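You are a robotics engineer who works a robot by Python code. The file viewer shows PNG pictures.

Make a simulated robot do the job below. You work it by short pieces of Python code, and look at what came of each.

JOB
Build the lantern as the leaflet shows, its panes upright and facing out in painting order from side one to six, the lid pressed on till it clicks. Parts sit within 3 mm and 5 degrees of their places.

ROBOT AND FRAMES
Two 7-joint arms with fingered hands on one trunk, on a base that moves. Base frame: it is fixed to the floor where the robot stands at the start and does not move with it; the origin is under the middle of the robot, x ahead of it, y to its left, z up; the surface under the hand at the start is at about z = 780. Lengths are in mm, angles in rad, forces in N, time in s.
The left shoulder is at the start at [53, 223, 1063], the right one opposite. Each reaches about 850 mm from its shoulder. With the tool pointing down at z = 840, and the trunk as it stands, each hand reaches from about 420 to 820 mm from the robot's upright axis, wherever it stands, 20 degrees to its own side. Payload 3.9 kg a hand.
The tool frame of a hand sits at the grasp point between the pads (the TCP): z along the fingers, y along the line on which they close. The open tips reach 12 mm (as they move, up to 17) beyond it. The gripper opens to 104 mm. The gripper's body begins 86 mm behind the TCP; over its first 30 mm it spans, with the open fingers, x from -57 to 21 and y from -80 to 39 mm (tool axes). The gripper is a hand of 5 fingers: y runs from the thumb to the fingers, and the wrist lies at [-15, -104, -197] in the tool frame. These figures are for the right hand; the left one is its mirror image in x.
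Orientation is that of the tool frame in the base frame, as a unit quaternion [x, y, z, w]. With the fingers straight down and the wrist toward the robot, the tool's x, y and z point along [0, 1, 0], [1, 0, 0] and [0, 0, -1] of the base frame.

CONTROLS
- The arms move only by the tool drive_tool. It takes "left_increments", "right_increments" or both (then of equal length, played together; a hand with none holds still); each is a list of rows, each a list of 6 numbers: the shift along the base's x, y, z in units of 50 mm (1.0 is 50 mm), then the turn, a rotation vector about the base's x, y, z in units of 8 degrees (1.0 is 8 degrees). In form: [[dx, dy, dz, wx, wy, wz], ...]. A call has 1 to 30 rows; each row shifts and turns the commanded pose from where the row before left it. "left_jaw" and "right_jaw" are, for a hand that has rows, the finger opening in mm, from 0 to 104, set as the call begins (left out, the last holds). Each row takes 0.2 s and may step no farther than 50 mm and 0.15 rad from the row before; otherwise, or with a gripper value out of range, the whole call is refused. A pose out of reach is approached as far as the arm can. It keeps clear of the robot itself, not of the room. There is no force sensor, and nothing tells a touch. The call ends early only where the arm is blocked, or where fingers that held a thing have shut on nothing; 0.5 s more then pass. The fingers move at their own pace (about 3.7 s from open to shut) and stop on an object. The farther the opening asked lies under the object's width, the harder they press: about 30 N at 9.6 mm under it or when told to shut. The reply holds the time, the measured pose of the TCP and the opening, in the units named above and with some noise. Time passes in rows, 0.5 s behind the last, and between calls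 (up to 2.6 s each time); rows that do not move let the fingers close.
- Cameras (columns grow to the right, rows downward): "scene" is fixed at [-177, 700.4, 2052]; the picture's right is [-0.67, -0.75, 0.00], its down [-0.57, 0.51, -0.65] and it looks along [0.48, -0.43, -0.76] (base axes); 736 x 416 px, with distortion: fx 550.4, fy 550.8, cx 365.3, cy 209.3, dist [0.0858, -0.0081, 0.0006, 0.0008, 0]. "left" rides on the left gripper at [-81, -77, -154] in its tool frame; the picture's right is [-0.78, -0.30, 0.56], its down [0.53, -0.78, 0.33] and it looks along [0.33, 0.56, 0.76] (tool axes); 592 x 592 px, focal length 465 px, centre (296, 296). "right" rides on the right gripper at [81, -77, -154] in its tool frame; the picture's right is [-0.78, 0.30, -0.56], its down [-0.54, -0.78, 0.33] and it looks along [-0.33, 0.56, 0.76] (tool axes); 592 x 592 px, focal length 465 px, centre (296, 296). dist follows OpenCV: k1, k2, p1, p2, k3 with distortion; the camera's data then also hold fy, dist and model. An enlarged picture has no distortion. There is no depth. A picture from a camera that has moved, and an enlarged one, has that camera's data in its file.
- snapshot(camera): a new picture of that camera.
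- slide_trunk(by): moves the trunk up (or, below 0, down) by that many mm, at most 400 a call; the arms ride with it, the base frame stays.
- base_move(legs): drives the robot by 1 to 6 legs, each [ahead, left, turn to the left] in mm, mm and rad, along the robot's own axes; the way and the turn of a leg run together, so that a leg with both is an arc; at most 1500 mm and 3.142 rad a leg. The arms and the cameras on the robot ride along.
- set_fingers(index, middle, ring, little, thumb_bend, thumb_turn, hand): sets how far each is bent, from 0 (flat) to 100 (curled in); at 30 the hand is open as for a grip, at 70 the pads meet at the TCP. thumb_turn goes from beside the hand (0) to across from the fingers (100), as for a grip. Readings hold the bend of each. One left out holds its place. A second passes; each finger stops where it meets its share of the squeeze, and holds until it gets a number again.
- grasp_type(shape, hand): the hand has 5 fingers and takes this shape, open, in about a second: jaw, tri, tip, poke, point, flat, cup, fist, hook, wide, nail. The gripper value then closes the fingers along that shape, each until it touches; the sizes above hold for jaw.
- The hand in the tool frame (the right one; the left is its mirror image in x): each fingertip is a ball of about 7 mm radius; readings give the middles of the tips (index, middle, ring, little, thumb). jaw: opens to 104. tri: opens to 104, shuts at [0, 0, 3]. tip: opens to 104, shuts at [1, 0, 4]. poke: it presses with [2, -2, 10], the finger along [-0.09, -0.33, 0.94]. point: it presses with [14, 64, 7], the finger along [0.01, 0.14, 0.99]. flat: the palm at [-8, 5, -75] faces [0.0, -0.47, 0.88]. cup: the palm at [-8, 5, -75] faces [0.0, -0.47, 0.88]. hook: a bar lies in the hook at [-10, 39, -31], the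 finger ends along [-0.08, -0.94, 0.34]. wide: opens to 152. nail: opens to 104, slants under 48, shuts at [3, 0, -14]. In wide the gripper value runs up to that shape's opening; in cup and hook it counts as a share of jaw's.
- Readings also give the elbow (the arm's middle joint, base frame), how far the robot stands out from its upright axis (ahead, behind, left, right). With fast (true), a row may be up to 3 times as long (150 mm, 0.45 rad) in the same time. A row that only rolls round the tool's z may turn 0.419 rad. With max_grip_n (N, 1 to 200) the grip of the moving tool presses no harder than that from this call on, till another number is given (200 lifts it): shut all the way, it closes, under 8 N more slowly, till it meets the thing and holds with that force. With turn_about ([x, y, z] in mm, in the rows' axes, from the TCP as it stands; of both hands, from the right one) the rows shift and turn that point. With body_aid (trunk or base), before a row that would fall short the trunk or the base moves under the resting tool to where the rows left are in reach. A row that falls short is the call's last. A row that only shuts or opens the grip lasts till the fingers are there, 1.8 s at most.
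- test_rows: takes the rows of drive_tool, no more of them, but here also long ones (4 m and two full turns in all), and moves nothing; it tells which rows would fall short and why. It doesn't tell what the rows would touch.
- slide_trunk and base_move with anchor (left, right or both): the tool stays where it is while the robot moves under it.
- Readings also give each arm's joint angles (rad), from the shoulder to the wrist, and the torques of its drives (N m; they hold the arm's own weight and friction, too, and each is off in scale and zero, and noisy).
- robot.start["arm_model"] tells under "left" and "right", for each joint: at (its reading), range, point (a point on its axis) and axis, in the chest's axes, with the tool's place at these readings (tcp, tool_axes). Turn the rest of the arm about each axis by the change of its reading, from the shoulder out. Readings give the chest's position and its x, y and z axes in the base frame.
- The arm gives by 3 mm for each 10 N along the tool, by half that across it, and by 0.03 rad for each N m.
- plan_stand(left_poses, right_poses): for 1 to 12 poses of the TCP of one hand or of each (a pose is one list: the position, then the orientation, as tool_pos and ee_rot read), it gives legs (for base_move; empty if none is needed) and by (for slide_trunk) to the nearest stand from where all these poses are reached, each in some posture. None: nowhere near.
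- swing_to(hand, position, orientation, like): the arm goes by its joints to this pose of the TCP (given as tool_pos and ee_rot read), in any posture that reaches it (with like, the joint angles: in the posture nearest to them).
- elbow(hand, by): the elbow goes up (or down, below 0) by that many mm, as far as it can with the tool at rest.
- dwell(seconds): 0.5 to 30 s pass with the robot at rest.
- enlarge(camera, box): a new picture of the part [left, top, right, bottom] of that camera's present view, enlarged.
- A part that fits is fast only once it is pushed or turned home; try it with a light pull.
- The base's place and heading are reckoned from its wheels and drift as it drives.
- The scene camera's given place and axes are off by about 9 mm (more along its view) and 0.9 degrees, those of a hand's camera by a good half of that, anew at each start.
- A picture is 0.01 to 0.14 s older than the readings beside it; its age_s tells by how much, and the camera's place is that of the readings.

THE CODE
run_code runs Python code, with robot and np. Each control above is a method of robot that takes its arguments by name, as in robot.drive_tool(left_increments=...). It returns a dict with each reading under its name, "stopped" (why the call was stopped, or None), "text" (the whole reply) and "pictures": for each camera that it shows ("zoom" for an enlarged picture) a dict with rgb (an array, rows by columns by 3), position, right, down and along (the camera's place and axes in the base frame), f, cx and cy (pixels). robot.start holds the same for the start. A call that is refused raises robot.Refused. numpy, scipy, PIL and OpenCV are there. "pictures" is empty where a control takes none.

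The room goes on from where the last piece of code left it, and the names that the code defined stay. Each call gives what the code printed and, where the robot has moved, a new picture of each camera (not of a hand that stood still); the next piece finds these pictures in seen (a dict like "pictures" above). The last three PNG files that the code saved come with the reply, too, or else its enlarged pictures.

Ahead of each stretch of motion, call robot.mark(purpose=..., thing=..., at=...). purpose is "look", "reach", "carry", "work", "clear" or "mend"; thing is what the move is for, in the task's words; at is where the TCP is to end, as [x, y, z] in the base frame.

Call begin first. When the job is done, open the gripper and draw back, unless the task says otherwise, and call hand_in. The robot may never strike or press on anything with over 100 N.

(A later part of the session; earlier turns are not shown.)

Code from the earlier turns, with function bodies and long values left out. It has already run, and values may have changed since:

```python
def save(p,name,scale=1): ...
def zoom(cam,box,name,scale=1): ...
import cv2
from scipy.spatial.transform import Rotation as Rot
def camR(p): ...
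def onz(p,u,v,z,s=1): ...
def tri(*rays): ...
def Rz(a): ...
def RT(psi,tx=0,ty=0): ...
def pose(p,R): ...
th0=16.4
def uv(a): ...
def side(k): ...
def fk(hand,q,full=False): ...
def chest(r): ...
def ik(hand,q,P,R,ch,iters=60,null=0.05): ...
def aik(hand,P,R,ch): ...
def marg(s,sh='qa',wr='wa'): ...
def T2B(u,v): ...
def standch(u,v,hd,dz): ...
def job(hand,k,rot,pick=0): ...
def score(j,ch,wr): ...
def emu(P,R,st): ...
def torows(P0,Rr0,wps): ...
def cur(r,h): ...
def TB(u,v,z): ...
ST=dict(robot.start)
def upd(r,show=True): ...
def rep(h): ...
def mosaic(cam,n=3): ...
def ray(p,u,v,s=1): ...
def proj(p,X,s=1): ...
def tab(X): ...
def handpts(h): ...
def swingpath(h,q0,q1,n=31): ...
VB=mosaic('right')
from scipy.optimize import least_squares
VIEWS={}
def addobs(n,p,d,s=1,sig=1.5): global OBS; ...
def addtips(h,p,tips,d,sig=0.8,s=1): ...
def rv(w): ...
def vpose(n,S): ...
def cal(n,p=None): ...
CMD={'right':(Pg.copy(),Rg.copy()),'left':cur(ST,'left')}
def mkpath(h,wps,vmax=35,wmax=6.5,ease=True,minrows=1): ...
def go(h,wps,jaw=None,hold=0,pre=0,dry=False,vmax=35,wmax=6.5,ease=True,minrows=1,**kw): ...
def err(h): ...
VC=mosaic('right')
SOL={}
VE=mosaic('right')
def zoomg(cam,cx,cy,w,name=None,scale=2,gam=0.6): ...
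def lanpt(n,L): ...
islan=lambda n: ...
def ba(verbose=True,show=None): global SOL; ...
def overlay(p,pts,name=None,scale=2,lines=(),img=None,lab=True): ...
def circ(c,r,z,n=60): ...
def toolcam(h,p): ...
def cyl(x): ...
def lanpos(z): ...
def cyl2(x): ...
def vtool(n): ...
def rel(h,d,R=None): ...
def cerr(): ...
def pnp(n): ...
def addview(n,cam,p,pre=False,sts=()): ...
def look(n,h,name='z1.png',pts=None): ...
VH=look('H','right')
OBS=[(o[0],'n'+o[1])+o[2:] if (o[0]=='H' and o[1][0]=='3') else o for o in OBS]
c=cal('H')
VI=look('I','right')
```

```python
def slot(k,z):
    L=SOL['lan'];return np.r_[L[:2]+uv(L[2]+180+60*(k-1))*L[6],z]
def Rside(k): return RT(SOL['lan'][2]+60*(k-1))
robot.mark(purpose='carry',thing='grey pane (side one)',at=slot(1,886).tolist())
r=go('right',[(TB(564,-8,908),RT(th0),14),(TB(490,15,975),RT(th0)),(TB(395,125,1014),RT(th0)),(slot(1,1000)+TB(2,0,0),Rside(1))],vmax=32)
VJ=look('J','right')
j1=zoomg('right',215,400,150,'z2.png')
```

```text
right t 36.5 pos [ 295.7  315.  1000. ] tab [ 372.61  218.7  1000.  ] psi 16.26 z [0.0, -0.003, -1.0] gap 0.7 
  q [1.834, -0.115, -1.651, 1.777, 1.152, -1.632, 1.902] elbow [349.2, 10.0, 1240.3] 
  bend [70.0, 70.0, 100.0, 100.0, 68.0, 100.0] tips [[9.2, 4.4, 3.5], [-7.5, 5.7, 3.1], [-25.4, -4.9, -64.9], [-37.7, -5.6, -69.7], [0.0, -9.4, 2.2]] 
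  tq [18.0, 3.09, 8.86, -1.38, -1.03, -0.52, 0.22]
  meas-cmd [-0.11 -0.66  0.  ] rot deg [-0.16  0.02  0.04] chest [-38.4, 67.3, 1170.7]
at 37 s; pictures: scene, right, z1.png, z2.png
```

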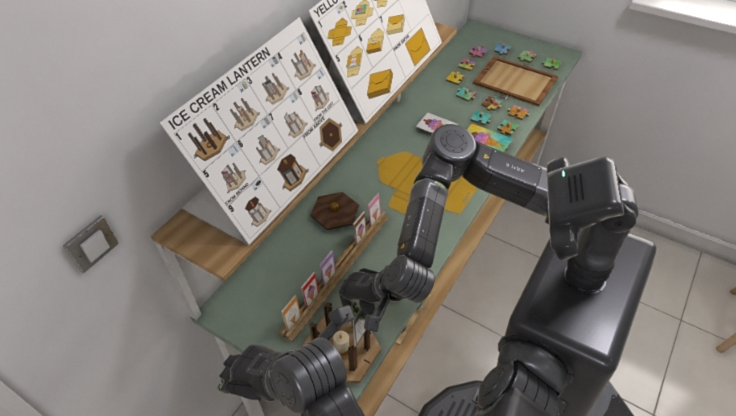

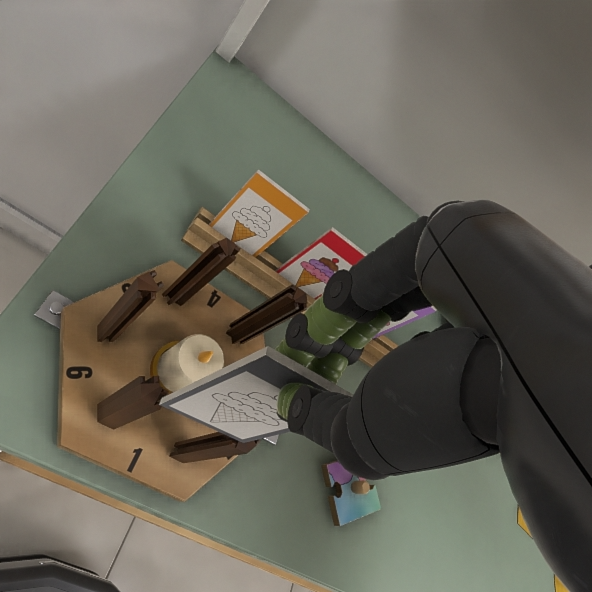

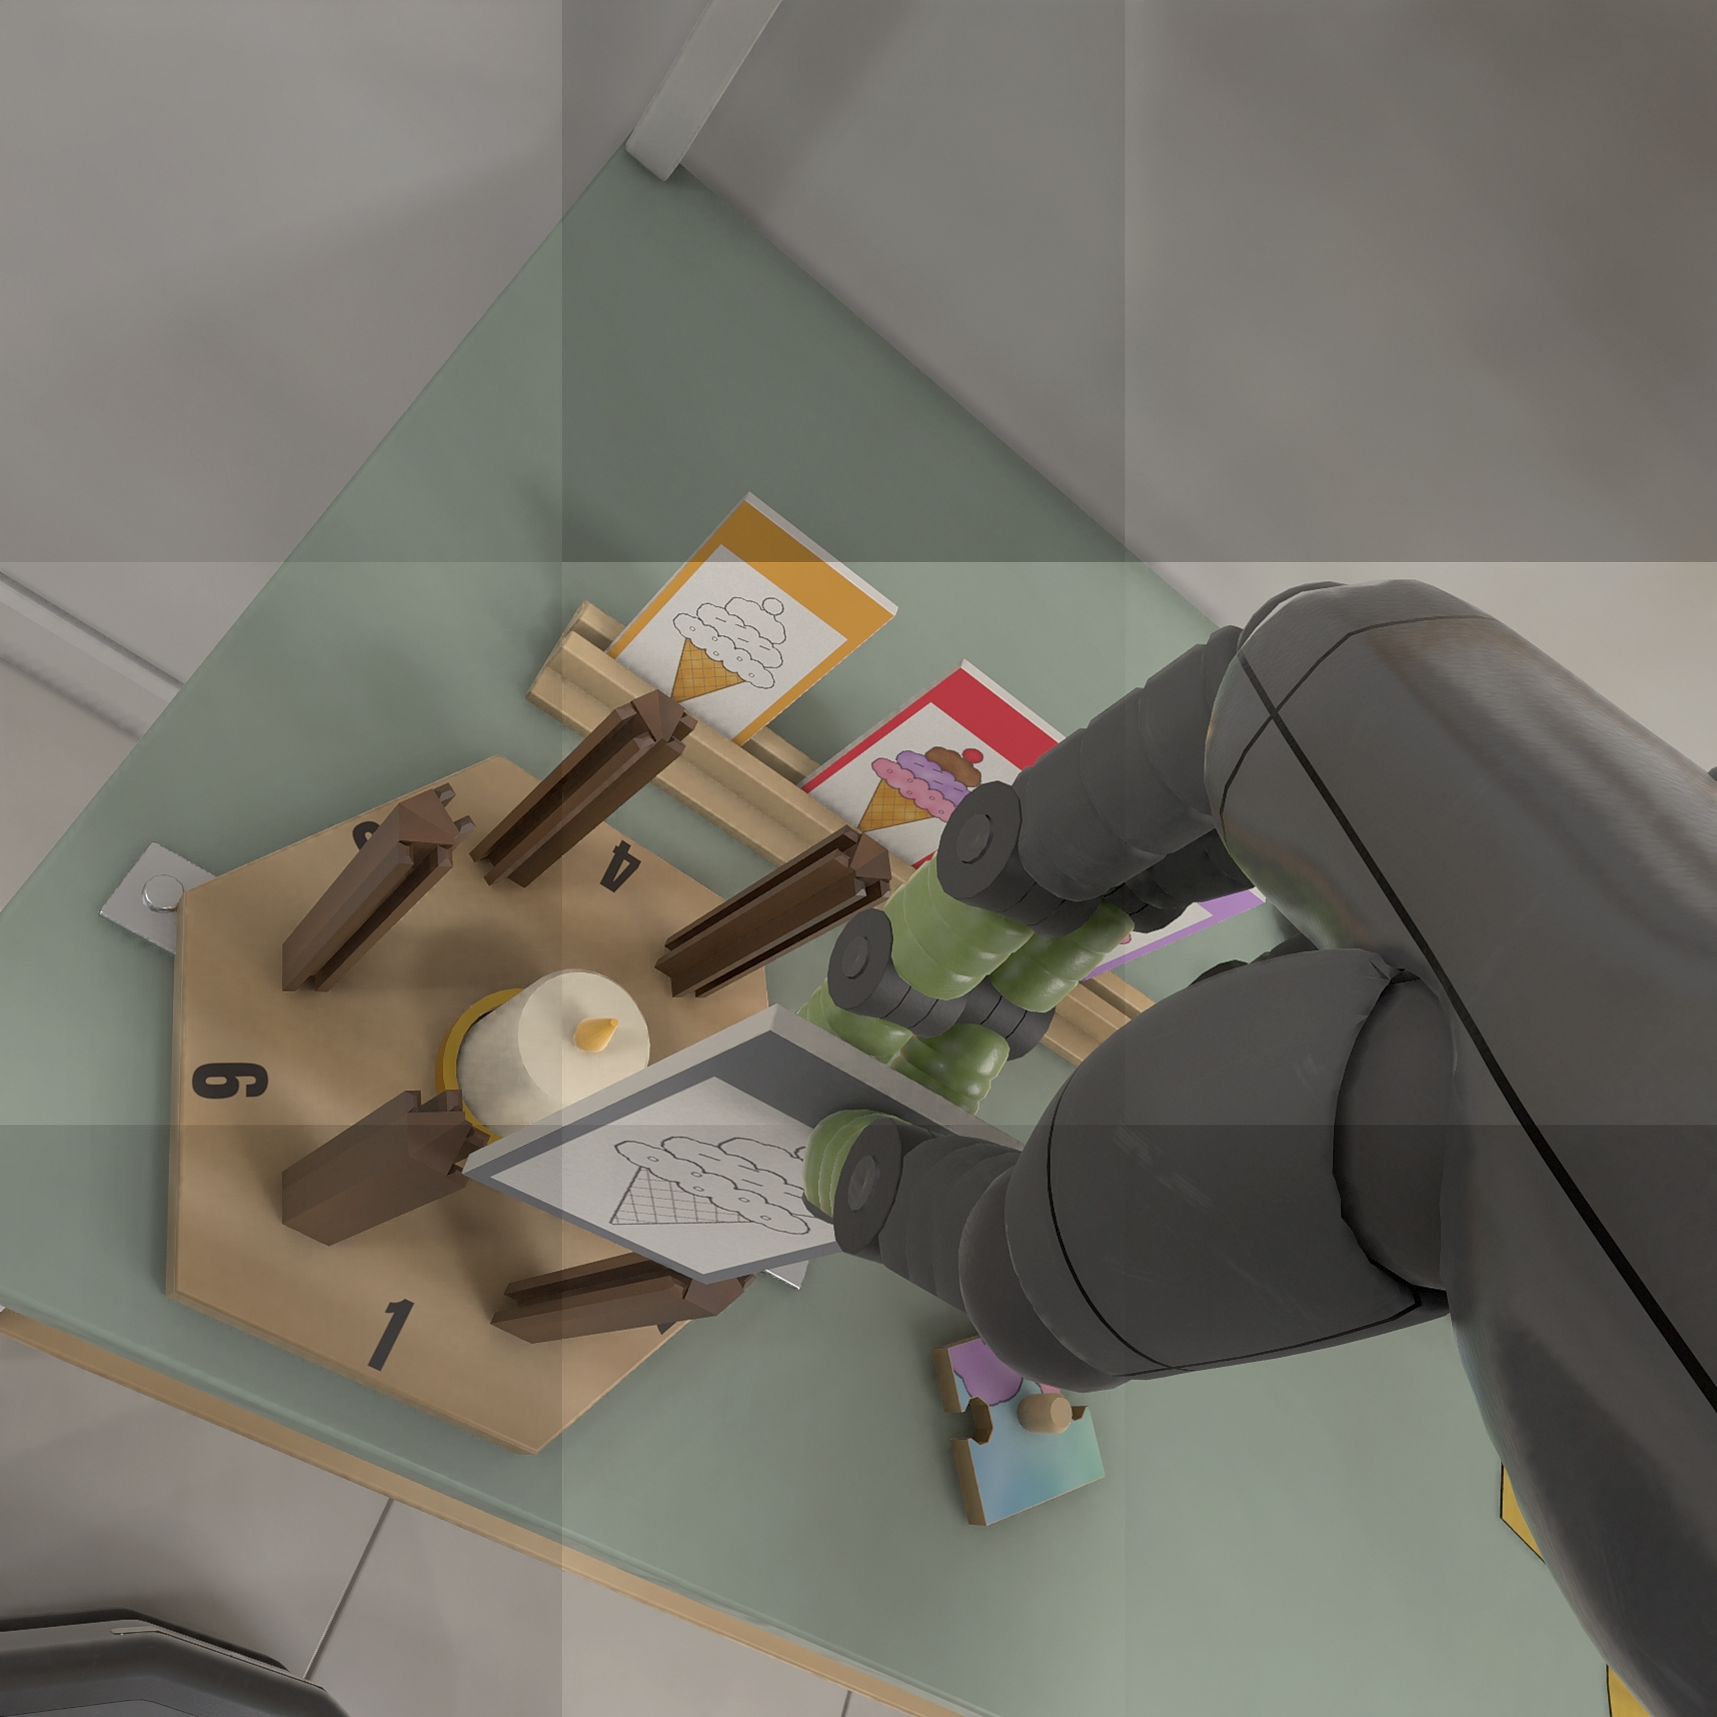

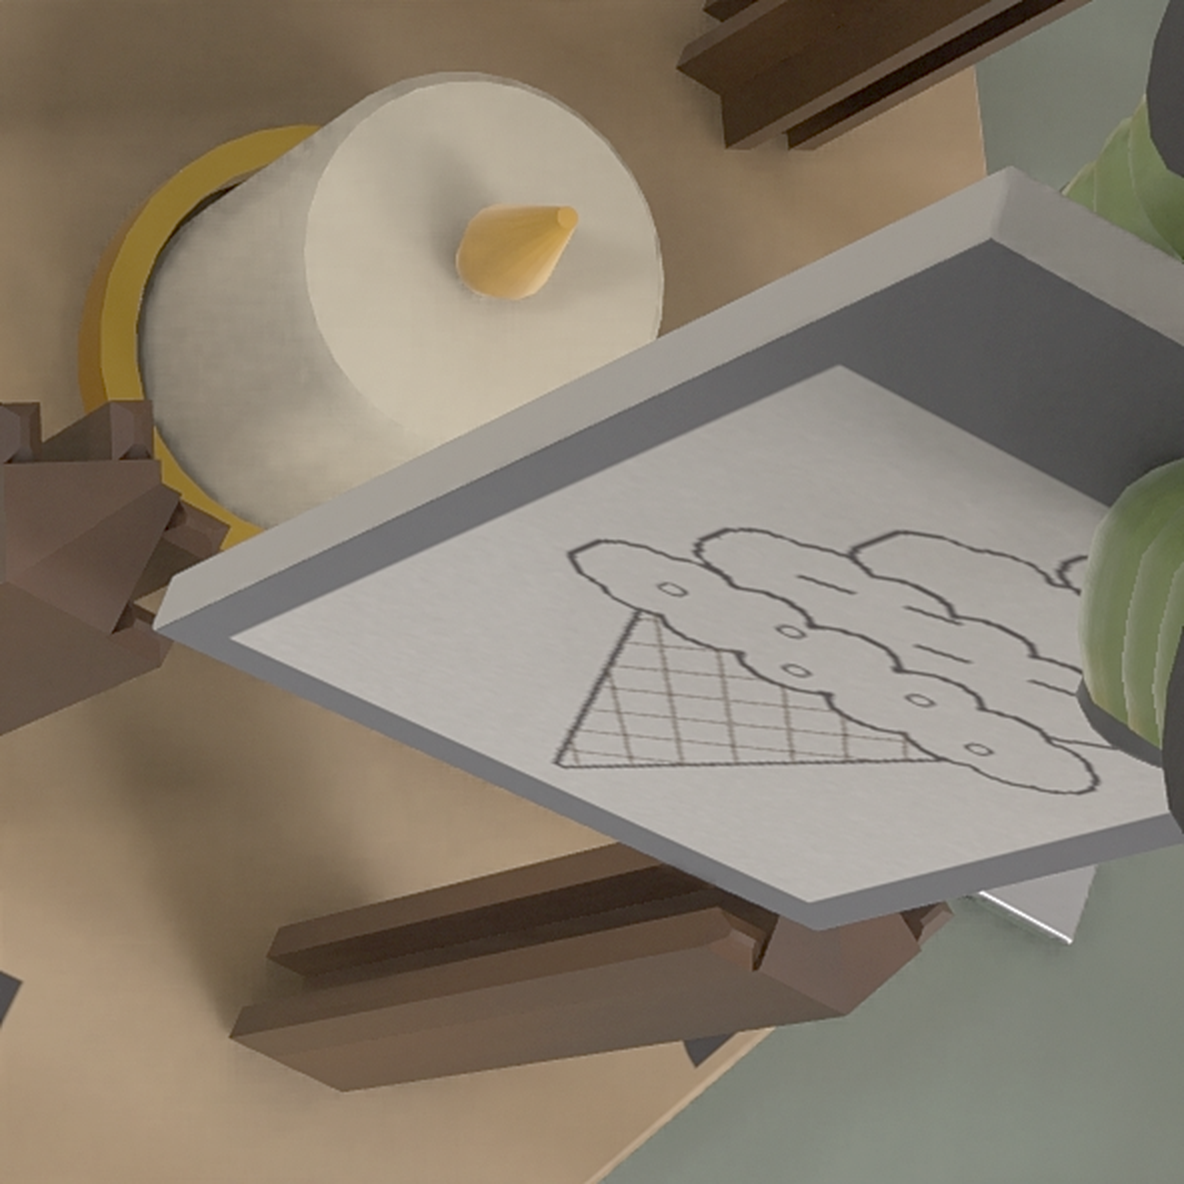

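```python
from scipy.spatial import ConvexHull
from scipy.ndimage import map_coordinates,gaussian_filter
def hull(P): return ConvexHull(np.array(P)).equations
PD=dict(W=53.6,H=100.0,T=4.0,b=3.7,bt=18.7,bb=3.7)
# pane frame like the right tool frame: x left (seen from front), y front->back, z down; origin bottom-edge centre
def panebox(P,R,D=PD): return [P+R@np.array([x*D['W']/2,y*D['T']/2,z]) for x in(-1,1) for y in(-1,1) for z in(0,-D['H'])]
def panesegs(D=PD):
    W,H,T,b,bt,bb=[D[k] for k in('W','H','T','b','bt','bb')];S=[]
    for y,x,z0,z1 in((-T/2,W/2,0,-H),(T/2,W/2,0,-H),(-T/2,W/2-b,-bb,-H+bt)):
        c=[(x,y,z0),(x,y,z1),(-x,y,z1),(-x,y,z0)];S+=[(c[i],c[(i+1)%4]) for i in range(4)]
    return np.array(S)
def lanbodies(L,filled=()):
    B=[]
    def col(ns): 
        P=[lanpt(n,L) for n in ns];return hull([np.r_[p[:2],z] for p in P for z in(L[3]-1,L[4])])
    for k in range(1,7):
        k2=k%6+1
        for s in'+-':
            for i in(0,2): B.append(col([f'L{k}{s}{i}t',f'L{k}{s}{i+1}t',f'G{k}{s}{i}',f'G{k}{s}{i+1}']))
        B.append(col([f'V{k}t',f'G{k}+0',f'G{k}+3',f'G{k2}-0',f'G{k2}-3']))
    B.append(hull(np.r_[circ(L,23,L[3],13),circ(L,20,L[3]+47,13),circ(L,2,L[3]+66,5)]))
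    for k in filled: B.append(hull(panebox(slot(k,L[3]),Rside(k),dict(PD,T=5.2,W=55))))
    return B
def lansegs(L):
    S=[]
    for k in range(1,7):
        k2=k%6+1;S+=[(f'V{k}b',f'V{k}t'),(f'V{k}t',f'G{k}+0'),(f'V{k}t',f'G{k2}-0'),(f'V{k}b',f'L{k}+0b'),(f'V{k}b',f'L{k2}-0b')]
        for s in'+-':
            for i in range(4): S+=[(f'L{k}{s}{i}b',f'L{k}{s}{i}t'),(f'L{k}{s}{i}t',f'G{k}{s}{i}')]
            for i in(0,2): S+=[(f'L{k}{s}{i}t',f'L{k}{s}{i+1}t'),(f'L{k}{s}{i}b',f'L{k}{s}{i+1}b')]
    return np.array([[lanpt(a,L),lanpt(b,L)] for a,b in S])
def sample(S,step,short=1.0):
    X=[];T=[];I=[]
    for j,(a,b) in enumerate(S):
        l=np.linalg.norm(b-a);n=max(2,int(l/(step if l>30 else short)))
        for t in np.linspace(min(0.9/l,.35),1-min(0.9/l,.35),n): X.append(a+(b-a)*t);T.append((b-a)/l);I.append((j,t))
    return np.array(X),np.array(T),np.array(I)
def visible(X,o,B,eps=0.08):
    ok=np.ones(len(X),bool);D=o-X
    for E in B:
        n=E[:,:3];num=-(X@n.T+E[:,3]+eps);den=D@n.T
        with np.errstate(all='ignore'):
            t=num/den;t0=np.where(den<0,t,-np.inf).max(1);t1=np.where(den>0,t,np.inf).min(1)
        ok&=~((np.maximum(t0,0)<np.minimum(t1,1)))
    return ok
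HM=np.array([(785,1015),(820,940),(925,850),(965,770),(1200,620),(1330,565),(1717,700),(1717,1717),(1600,1717),(1440,1340),(1080,1405),(950,1320),(825,1255),(790,1200),(800,1120),(850,1097),(900,1100),(870,1060)],float)
def handmask(h):
    m=np.zeros((1717,1717),np.uint8);cv2.fillPoly(m,[(HM if h=='right' else HML).astype(np.int32)],1);return m>0
def okpix(V,U,h):
    ok=(U>14).all(1)&(U<V['rgb'].shape[0]-14).all(1)
    Um=(U-[V['cx'],V['cy']])/V['f']*VJ['f']+VJ['cx'];Ui=np.clip(Um.astype(int),0,1716);ok&=~handmask(h)[Ui[:,1],Ui[:,0]]
    if V['rgb'].shape[0]>1000:
        for s in(562,1125): ok&=(np.abs(U-s)>7).all(1)
    return ok
def profiles(V,U,Tn,Rr):
    if 'sm' not in V: V['sm']=gaussian_filter((V['rgb']/255.).astype(np.float32)**0.8*255,(0.8,0.8,0))
    N=np.c_[-Tn[:,1],Tn[:,0]];d=np.arange(-Rr-1,Rr+1.01,0.5);ts=np.array([-2,-1,0,1,2.])
    Q=U[:,None,None,:]+N[:,None,None,:]*d[None,:,None,None]+Tn[:,None,None,:]*ts[None,None,:,None]-0.5
    I=np.stack([map_coordinates(V['sm'][...,c],[Q[...,1],Q[...,0]],order=1,mode='nearest').mean(2) for c in range(3)],2)
    return np.linalg.norm(I[:,2:]-I[:,:-2],axis=2)/np.sqrt(3),d[1:-1],N
def findedges(V,U,Tn,Rr,thr=1.8):
    G,d,N=profiles(V,U,Tn,Rr);pk=(G[:,1:-1]>=G[:,:-2])&(G[:,1:-1]>G[:,2:])&(G[:,1:-1]>thr)
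    sc=np.where(pk,np.sqrt(G[:,1:-1])*np.exp(-(d[1:-1]/Rr)**2*1.5),0);j=sc.argmax(1)+1;i=np.arange(len(U));ok=sc.max(1)>0
    a,b,c=G[i,j-1],G[i,j],G[i,j+1];o=d[j]+0.25*(a-c)/np.minimum(a-2*b+c,-1e-6)*ok
    return U+N*o[:,None],N,ok,b
def pt2(cam,X,T):
    U=proj(cam,X);Tn=proj(cam,X+0.5*T)-U;return U,Tn/np.linalg.norm(Tn,axis=1)[:,None]
def camat(h,V,P,R):
    t=toolcam(h,V);M=R@camR(t);t.update(position=P+R@t['position'],right=M[:,0],down=M[:,1],along=M[:,2]);return t
def fitpane(h,Vs,P0,Rr0,free=(),radii=(7,5,3,2.5),D0=None,extra=(),zmax=None):
    D=dict(D0 or PD);_,_,I=sample(panesegs(D),1.5);j=I[:,0].astype(int);tt=I[:,1:]
    def model(x):
        Dd=dict(D);Dd.update(zip(free,x[6:]));S=panesegs(Dd);R=rv(x[3:6]/100)@Rr0;P=P0+x[:3];T=S[j,1]-S[j,0]
        return (S[j,0]+T*tt)@R.T+P,(T/np.linalg.norm(T,axis=1)[:,None])@R.T,P,R,Dd
    x=np.r_[np.zeros(6),[D[k] for k in free]];cams=[toolcam(h,V) for V in Vs]
    for Rr in radii:
        X,T,P,R,Dd=model(x);vis=visible(X,cams[0]['position'],[hull(panebox(P,R,Dd))]+list(extra));M=[]
        for V,c in zip(Vs,cams):
            U,Tn=pt2(c,X,T);ok=vis&okpix(V,U,h);E,N,o2,g=findedges(V,U,Tn,Rr);ok&=o2;M.append((c,ok,E[ok],N[ok]))
        f=lambda x:np.concatenate([((proj(c,model(x)[0][ok])-E)*N).sum(1) for c,ok,E,N in M])
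        r=least_squares(f,x,loss='cauchy',f_scale=0.35 if Rr<4 else 1.2);x=r.x
    X,T,P,R,Dd=model(x);print('pane fit n',len(r.fun),'inl',(np.abs(r.fun)<0.6).mean().round(2),'med',np.median(np.abs(r.fun)).round(2),'P',P,'rot',np.degrees(Rot.from_matrix(R).as_rotvec()),{k:round(Dd[k],2) for k in free})
    return P,R,Dd
def initpane(h,p,d,s=1):
    D=PD;W,H,T=D['W'],D['H'],D['T'];M={'TL':(W/2,-T/2,-H),'TR':(-W/2,-T/2,-H),'BL':(W/2,-T/2,0),'BR':(-W/2,-T/2,0),'iTL':(W/2-D['b'],-T/2,-H+D['bt']),'iTR':(-W/2+D['b'],-T/2,-H+D['bt']),'iBL':(W/2-D['b'],-T/2,-D['bb']),'iBR':(-W/2+D['b'],-T/2,-D['bb'])}
    c=toolcam(h,p);X=np.array([M[k] for k in d]);U=np.array(list(d.values()))/s
    r=least_squares(lambda x:np.r_[(proj(c,X@rv(x[3:]).T+x[:3])-U).ravel(),x[3:]*3],[0,0,91,0,0,0]);return r.x[:3],rv(r.x[3:])
FILLED=[]
def fitlan(n,pane=None,Vs=None):
    h=VIEWS[n]['cam'];Vs=Vs or [VIEWS[n]['p']];L=SOL['lan'];P0,Rr0=vtool(n);X,T,_=sample(lansegs(L),4);B=lanbodies(L,FILLED)
    if pane is not None: B=B+[hull(panebox(P0+Rr0@(pane[0]+pane[1][:,2]*1.5),Rr0@pane[1],dict(PD,W=56,T=6,H=103)))]
    c0=lanpos(L[4])
    def tp(x): M=rv(x[3:]/100);return c0+M@(P0-c0)+x[:3],M@Rr0
    vis=visible(X,camat(h,Vs[0],P0,Rr0)['position'],B);X=X[vis];T=T[vis];V=Vs[0]
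    c=camat(h,V,P0,Rr0);U,Tn=pt2(c,X,T);ok=okpix(V,U,h);G,d,N=profiles(V,U[ok],Tn[ok],18);G=np.minimum(G,10);best=[]
    for dx in np.arange(-2.4,2.5,0.2):
        for dy in np.arange(-2.4,2.5,0.2):
            o=((proj(c,X[ok]-[dx,dy,0])-U[ok])*N).sum(1);best.append((G[np.arange(len(o)),np.clip(((o-d[0])*2).round().astype(int),0,len(d)-1)].mean(),dx,dy))
    b=max(best);x=np.r_[b[1],b[2],np.zeros(4)]
    for Rr in(4,3,2.5,2):
        M=[]
        for V in Vs:
            U,Tn=pt2(camat(h,V,*tp(x)),X,T);E,N,o2,g=findedges(V,U,Tn,Rr);ok=okpix(V,U,h)&o2;M.append((V,ok,E[ok],N[ok]))
        f=lambda x:np.concatenate([((proj(camat(h,V,*tp(x)),X[ok])-E)*N).sum(1) for V,ok,E,N in M])
        r=least_squares(f,x,loss='cauchy',f_scale=0.5);x=r.x
    P,R=tp(x);print('lantern fit n',len(r.fun),'inl',(np.abs(r.fun)<0.8).mean().round(2),'med',np.median(np.abs(r.fun)).round(2),'dP',tab(P-P0),'drot',np.degrees(x[3:]/100),'true-cmd',tab(P-VIEWS[n]['p']['cmd'][0]) if 'cmd' in VIEWS[n]['p'] else '')
    return P,R
pp=initpane('right',j1,{'TL':(991,238),'BL':(154,629),'BR':(820,931),'iTL':(839,365),'iBL':(229,638),'iBR':(808,902)},2);print(pp[0],np.degrees(Rot.from_matrix(pp[1]).as_rotvec()))
pp=fitpane('right',[j1,VJ],*pp,free=('H','T','b','bt','bb'))
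for n,V in (('H',VH),('I',VI)):
    Pt,Rt=vtool(n);Rp=Rt.T@RT(th0,tx=2.75);Pp=Rt.T@(TB(562.9,70.7,786.3)-Pt)
    ex=[hull([Rt.T@(TB(u,v,z)-Pt) for u in(545,575) for v in(-300,300) for z in(780,802)])]
    q=fitpane('right',[V],Pp,Rp,free=('T','b','bt'),extra=ex,radii=(12,8,5,3,2.5));print(tab(Pt+Rt@(q[0]-q[1][:,2]*100)))
PJ=fitlan('J',pp)
addobs('J',VJ,{'2TL':(744,499),'2TR':(893,616),'6TL':(959,667),'6iTL':(932,702),'brL1':(155,843),'brL2':(100,913),'pzP':(947,1349),'pzG':(1105,1477),'pzB':(986,1525),'V6b':(282,1223),'L1-0b':(328,1245),'V1b':(532,1343),'L1+0b':(491,1323),'V4t':(659,689),'6ch':(973,756)},1,1.2)
addobs('J',j1,{'L1+0b':(230,1037),'V1b':(342,1091),'V1t':(845,1015),'L1+2b':(267,957),'L4-3b':(676,68),'L3+3b':(725,147),'L3+1b':(787,149),'L6+3t':(153,400)},2,2)
P,R,e=pnp('J');print(e,tab(P-PJ[0]),np.degrees(Rot.from_matrix(R@PJ[1].T).as_rotvec()))
def paneerr(k,PR,pp):
    Pw=PR[0]+PR[1]@pp[0];Rw=PR[1]@pp[1];Rs=Rside(k);e=Rs.T@(Pw-slot(k,SOL['lan'][5]));w=np.degrees(Rot.from_matrix(Rs.T@Rw).as_rotvec())
    print('pane foot in slot frame (x left,y inward,z down from post top)',e,'rot',w);return e,w
paneerr(1,PJ,pp);paneerr(1,(P,R),pp);
```

```text
[ 2.43 -6.89 89.99] [ 2.57  2.03 -3.53]
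pane fit n 612 inl 0.92 med 0.07 P [ 1.99 -6.54 92.15] rot [ 3.06  2.4  -3.63] {'H': np.float64(99.83), 'T': np.float64(4.0), 'b': np.float64(3.46), 'bt': np.float64(18.75), 'bb': np.float64(4.85)}
pane fit n 297 inl 0.87 med 0.05 P [ 75.75   3.33 126.82] rot [ 2.56 -0.13  0.2 ] {'T': np.float64(3.91), 'b': np.float64(3.54), 'bt': np.float64(18.5)}
[567.24  70.85 887.29]
pane fit n 253 inl 0.99 med 0.03 P [77.72 -1.62 91.1 ] rot [ 2.61 -0.07  0.15] {'T': np.float64(3.92), 'b': np.float64(3.52), 'bt': np.float64(18.52)}
[567.25  70.15 887.07]
lantern fit n 858 inl 0.94 med 0.18 dP [ 0.31 -0.58 -0.07] drot [ 0.03 -0.02  0.04] true-cmd [ 0.39 -0.37  0.65]
0.9673069637463223 [-0.09 -0.3   0.26] [ 0.1   0.04 -0.04]
pane foot in slot frame (x left,y inward,z down from post top) [  1.5   -4.08 -12.3 ] rot [ 3.01  2.32 -3.71]
pane foot in slot frame (x left,y inward,z down from post top) [  1.39  -4.18 -12.56] rot [ 3.02  2.44 -3.67]
at 37 s; pictures: none, as the robot has not moved
```

```python
PD.update(W=53.7,H=100.0,T=3.98,b=3.5,bt=18.65,bb=4.85)
def aim(h,k,PR,pp,dz,dx=0,dy=0,roll=0):
    # tool pose that puts the pane foot dz below the post top, as a correction of the commanded pose
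    Rs=Rside(k);Rw=Rs@Rot.from_euler('y',roll,degrees=True).as_matrix();Pw=slot(k,SOL['lan'][5]-dz)+Rs@np.array([dx,dy,0])
    Rt=Rw@pp[1].T;Pt=Pw-Rt@pp[0]
    return (CMD[h][0]+Pt-PR[0],Rt@PR[1].T@CMD[h][1])
NL=[0]
def check(h,k,pp,name='z1.png',radii=(12,8,5,3,2.5)):
    NL[0]+=1;n=f'c{NL[0]}';V=look(n,h,None);cx=215 if h=='right' else 377;z=zoomg(h,cx,400 if h=='right' else 425,150)
    PR=fitlan(n,pp);B=[np.c_[E[:,:3]@PR[1],E[:,3]+E[:,:3]@PR[0]] for E in lanbodies(SOL['lan'],FILLED)]
    pp=fitpane(h,[z,V],pp[0],pp[1],extra=B,radii=radii);PR=fitlan(n,pp);e,w=paneerr(k,PR,pp)
    c=camat(h,z,*PR);L=SOL['lan'];ln=[([lanpt(a,L) for a in(f'G{k}-1',f'G{k}-2',f'G{k}+2',f'G{k}+1',f'G{k}-1')],(0,255,255))]
    ln+=[([PR[0]+PR[1]@(pp[0]+pp[1]@x) for x in s],(255,0,0)) for s in panesegs()[8:]]
    overlay(c,{},name,lines=ln);global LASTV;LASTV=V;TMPV[n]=VIEWS.pop(n);TMPV[n]['PR']=PR
    return PR,pp,e,w
TMPV={}
pp=fitpane('right',[j1,VJ],pp[0],pp[1])
r=go('right',[aim('right',1,PJ,pp,-3)],minrows=4)
PR,pp,e,w=check('right',1,pp)
```

```text
pane fit n 614 inl 0.93 med 0.13 P [ 1.9  -6.48 92.38] rot [ 3.02  2.37 -3.63] {}
right t 37.8 pos [293.1 318.  990.5] tab [370.96 222.31 990.5 ] psi 12.49 z [0.063, -0.027, -0.998] gap 0.3 
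  q [1.78, -0.183, -1.655, 1.738, 1.087, -1.745, 1.955] elbow [342.9, 29.7, 1220.3] 
  bend [70.0, 70.0, 100.0, 100.0, 68.0, 100.0] tips [[9.2, 4.4, 3.5], [-7.7, 6.0, 4.2], [-25.1, -4.7, -64.9], [-37.7, -5.6, -69.7], [0.0, -9.4, 2.2]] 
  tq [16.8, 2.85, 8.27, -0.97, -1.09, -0.61, 0.25]
  meas-cmd [-0.97  0.92 -0.64] rot deg [-0.11 -0.12 -0.08] chest [-38.4, 66.5, 1172.9]
lantern fit n 873 inl 0.93 med 0.19 dP [-0.62 -0.23  0.33] drot [-0.   -0.01  0.04] true-cmd [-0.55  1.07 -0.04]
pane fit n 614 inl 0.93 med 0.14 P [ 1.45 -7.33 92.42] rot [ 3.62  1.94 -3.5 ] {}
lantern fit n 867 inl 0.93 med 0.19 dP [-0.63 -0.22  0.32] drot [-0.   -0.01  0.04] true-cmd [-0.55  1.07 -0.05]
pane foot in slot frame (x left,y inward,z down from post top) [ 0.95 -1.69 -2.24] rot [ 0.53 -0.46  0.3 ]
at 38 s; pictures: scene, right, z1.png
```

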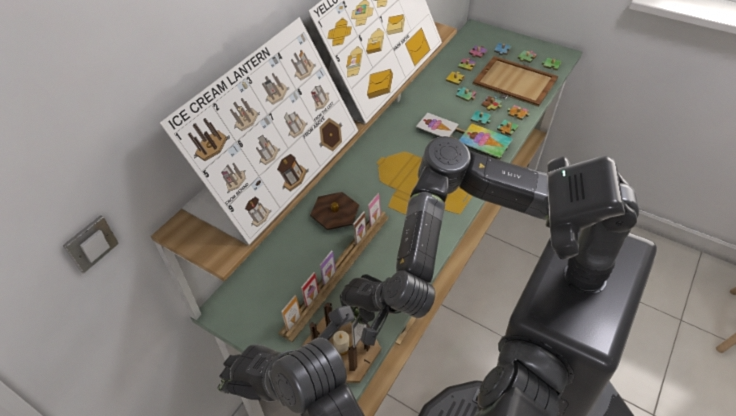

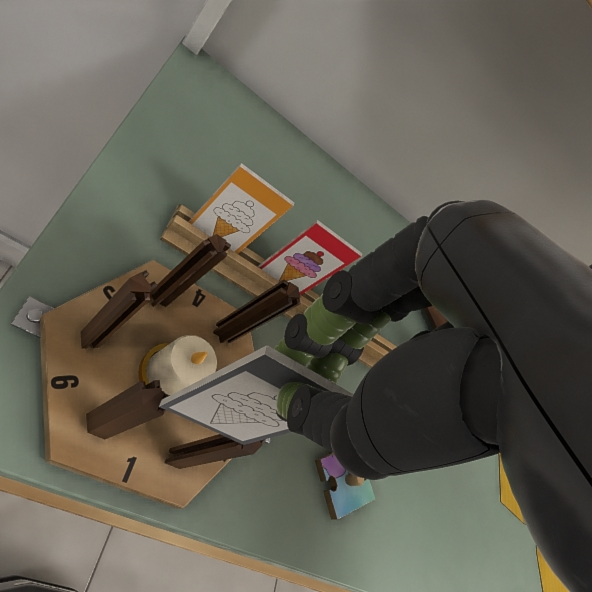

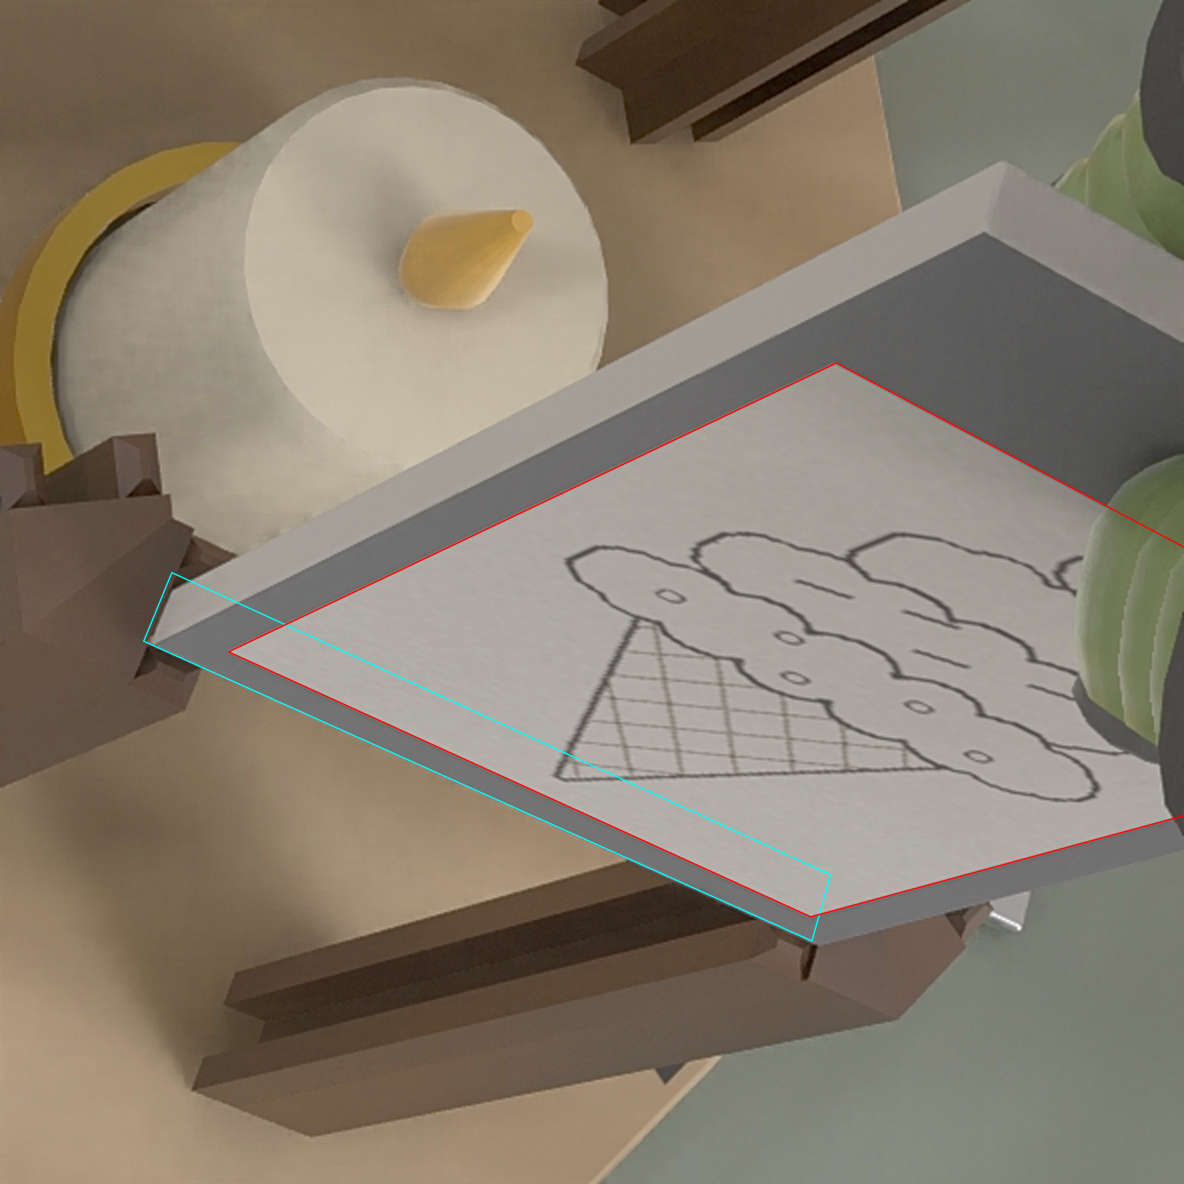

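```python
a=aim('right',1,PR,pp,-2,dx=0.15,dy=0.3);b=aim('right',1,PR,pp,5,dx=0.15,dy=0.3)
r=go('right',[a+(1.2,),b+(3,)],ease=False)
PR,pp,e,w=check('right',1,pp)
```

```text
right t 38.9 pos [294.3 316.8 986.2] tab [371.77 220.82 986.2 ] psi 12.8 z [0.068, -0.011, -0.998] gap 0.2 
  q [1.77, -0.173, -1.665, 1.756, 1.063, -1.733, 1.965] elbow [343.5, 25.8, 1218.7] 
  bend [70.0, 70.0, 100.0, 100.0, 68.0, 100.0] tips [[9.2, 4.4, 3.5], [-9.1, 5.9, 4.7], [-25.1, -4.7, -64.9], [-37.7, -5.6, -69.7], [0.0, -9.4, 2.2]] 
  tq [14.62, 0.14, 6.65, -1.03, -0.17, 0.12, 0.17]
  meas-cmd [-1.28  0.97  2.26] rot deg [ 0.23 -0.14 -0.02] chest [-38.4, 66.1, 1172.2]
lantern fit n 862 inl 0.93 med 0.19 dP [0.21 0.1  0.2 ] drot [-0.05 -0.    0.1 ] true-cmd [-1.01  1.06  2.82]
pane fit n 533 inl 0.88 med 0.17 P [ 1.23 -7.47 89.67] rot [ 3.44  1.57 -3.34] {}
lantern fit n 861 inl 0.93 med 0.19 dP [0.21 0.1  0.2 ] drot [-0.05 -0.    0.1 ] true-cmd [-1.01  1.06  2.82]
pane foot in slot frame (x left,y inward,z down from post top) [ 0.52 -0.51 -0.6 ] rot [-0.15 -0.06  0.01]
at 39 s; pictures: scene, right, z1.png
```

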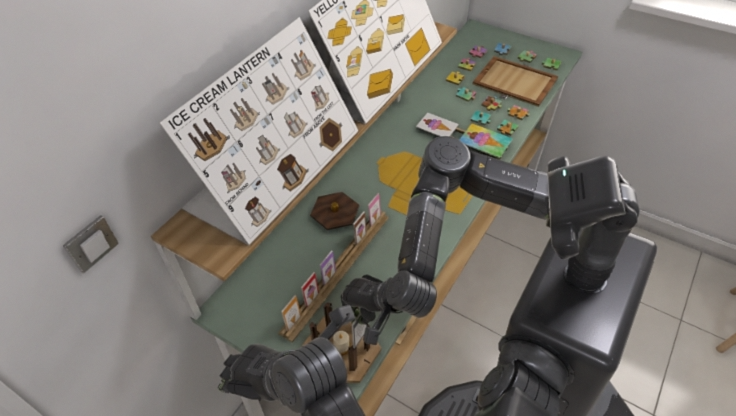

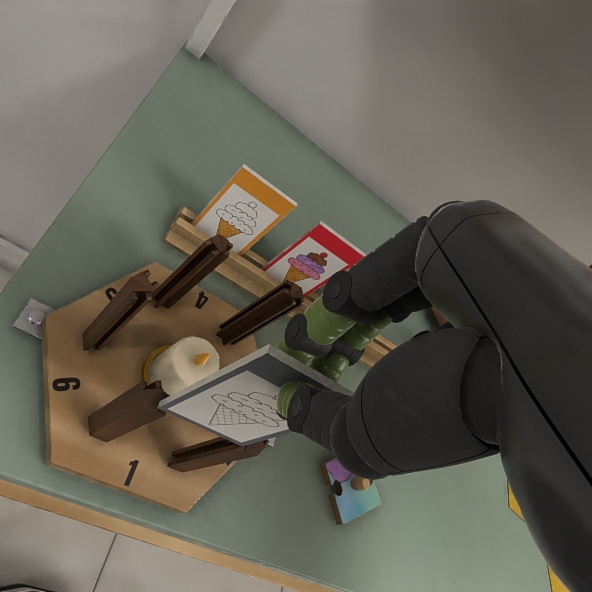

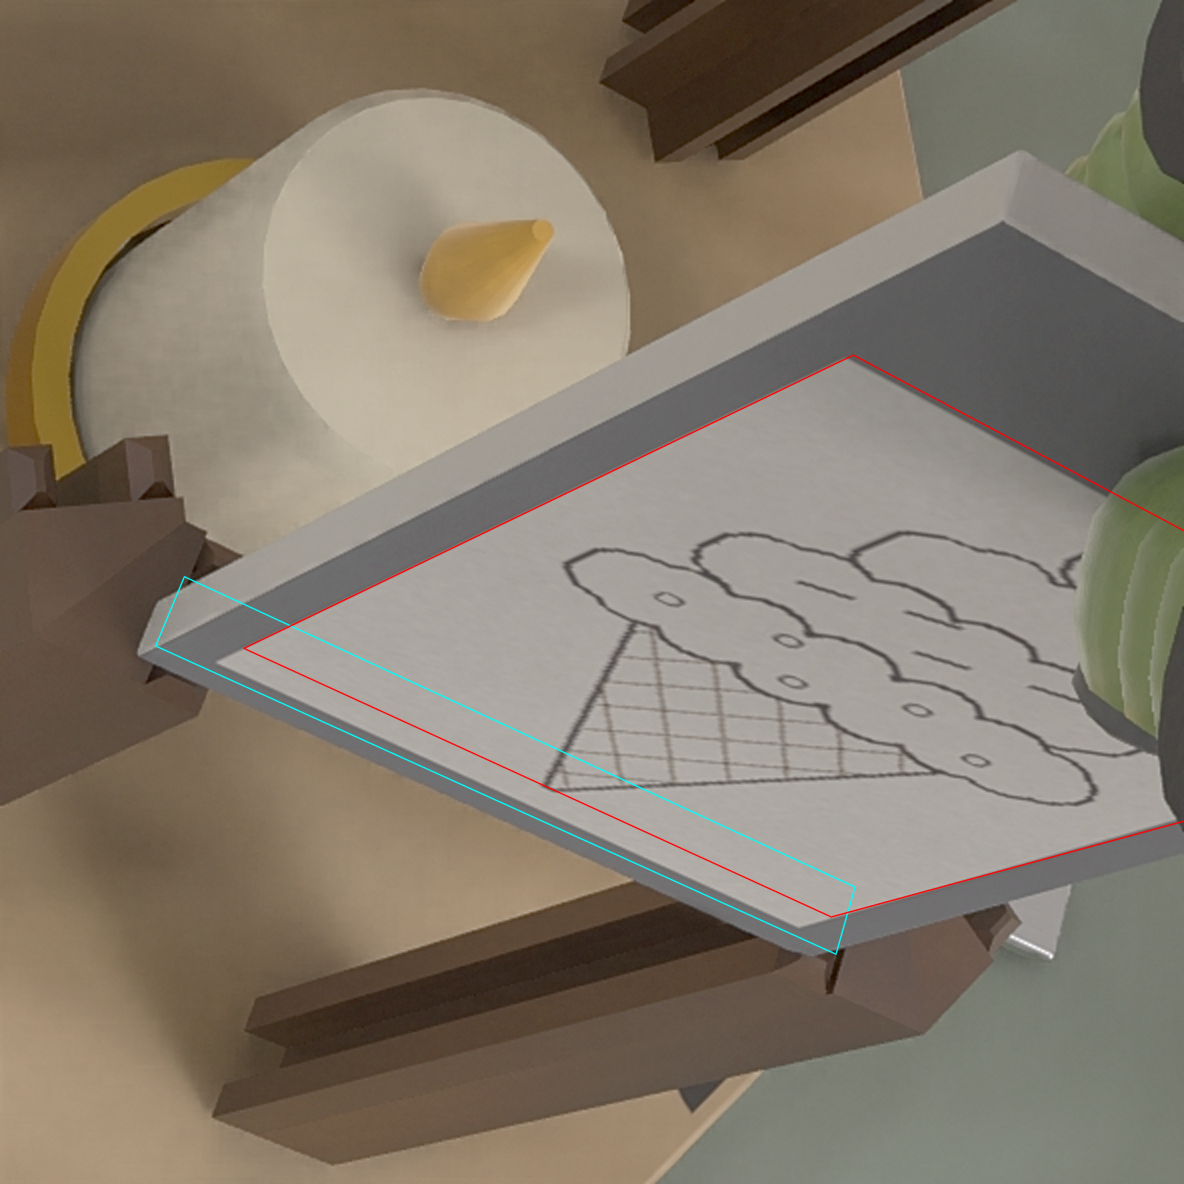

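```python
z=zoomg('right',215,400,150)
q=initpane('right',z,{'TL':(1003,221),'BL':(137,655),'BR':(810,957),'iTL':(852,359),'iBL':(215,663),'iBR':(799,927)},2)
pp=fitpane('right',[z,LASTV],*q,radii=(5,3,2.5));paneerr(1,PR,pp)
c=camat('right',z,*PR)
for nm,uvp in (('BL',(137,655)),('BLb',(157,602)),('BR',(810,957))):
    print(nm,Rside(1).T@(onz(c,*uvp,SOL['lan'][5],2)-slot(1,SOL['lan'][5])))
p=robot.enlarge(camera='scene',box=[320,305,400,375])['pictures']['zoom'];p['g']=(255*(p['rgb']/255.)**0.6).astype(np.uint8);save(p['g'],'z2.png',2)
z2=zoomg('right',168,405,60,'z1.png')
```

```text
pane fit n 617 inl 0.91 med 0.14 P [ 2.28 -8.71 91.61] rot [ 4.69  2.6  -3.68] {}
pane foot in slot frame (x left,y inward,z down from post top) [ 1.58 -1.57  1.44] rot [ 1.07  0.99 -0.35]
BL [28.74 -3.96  0.  ]
BLb [28.87 -0.24  0.  ]
BR [-24.87  -3.86   0.  ]
at 39 s; pictures: z2.png, z1.png
```

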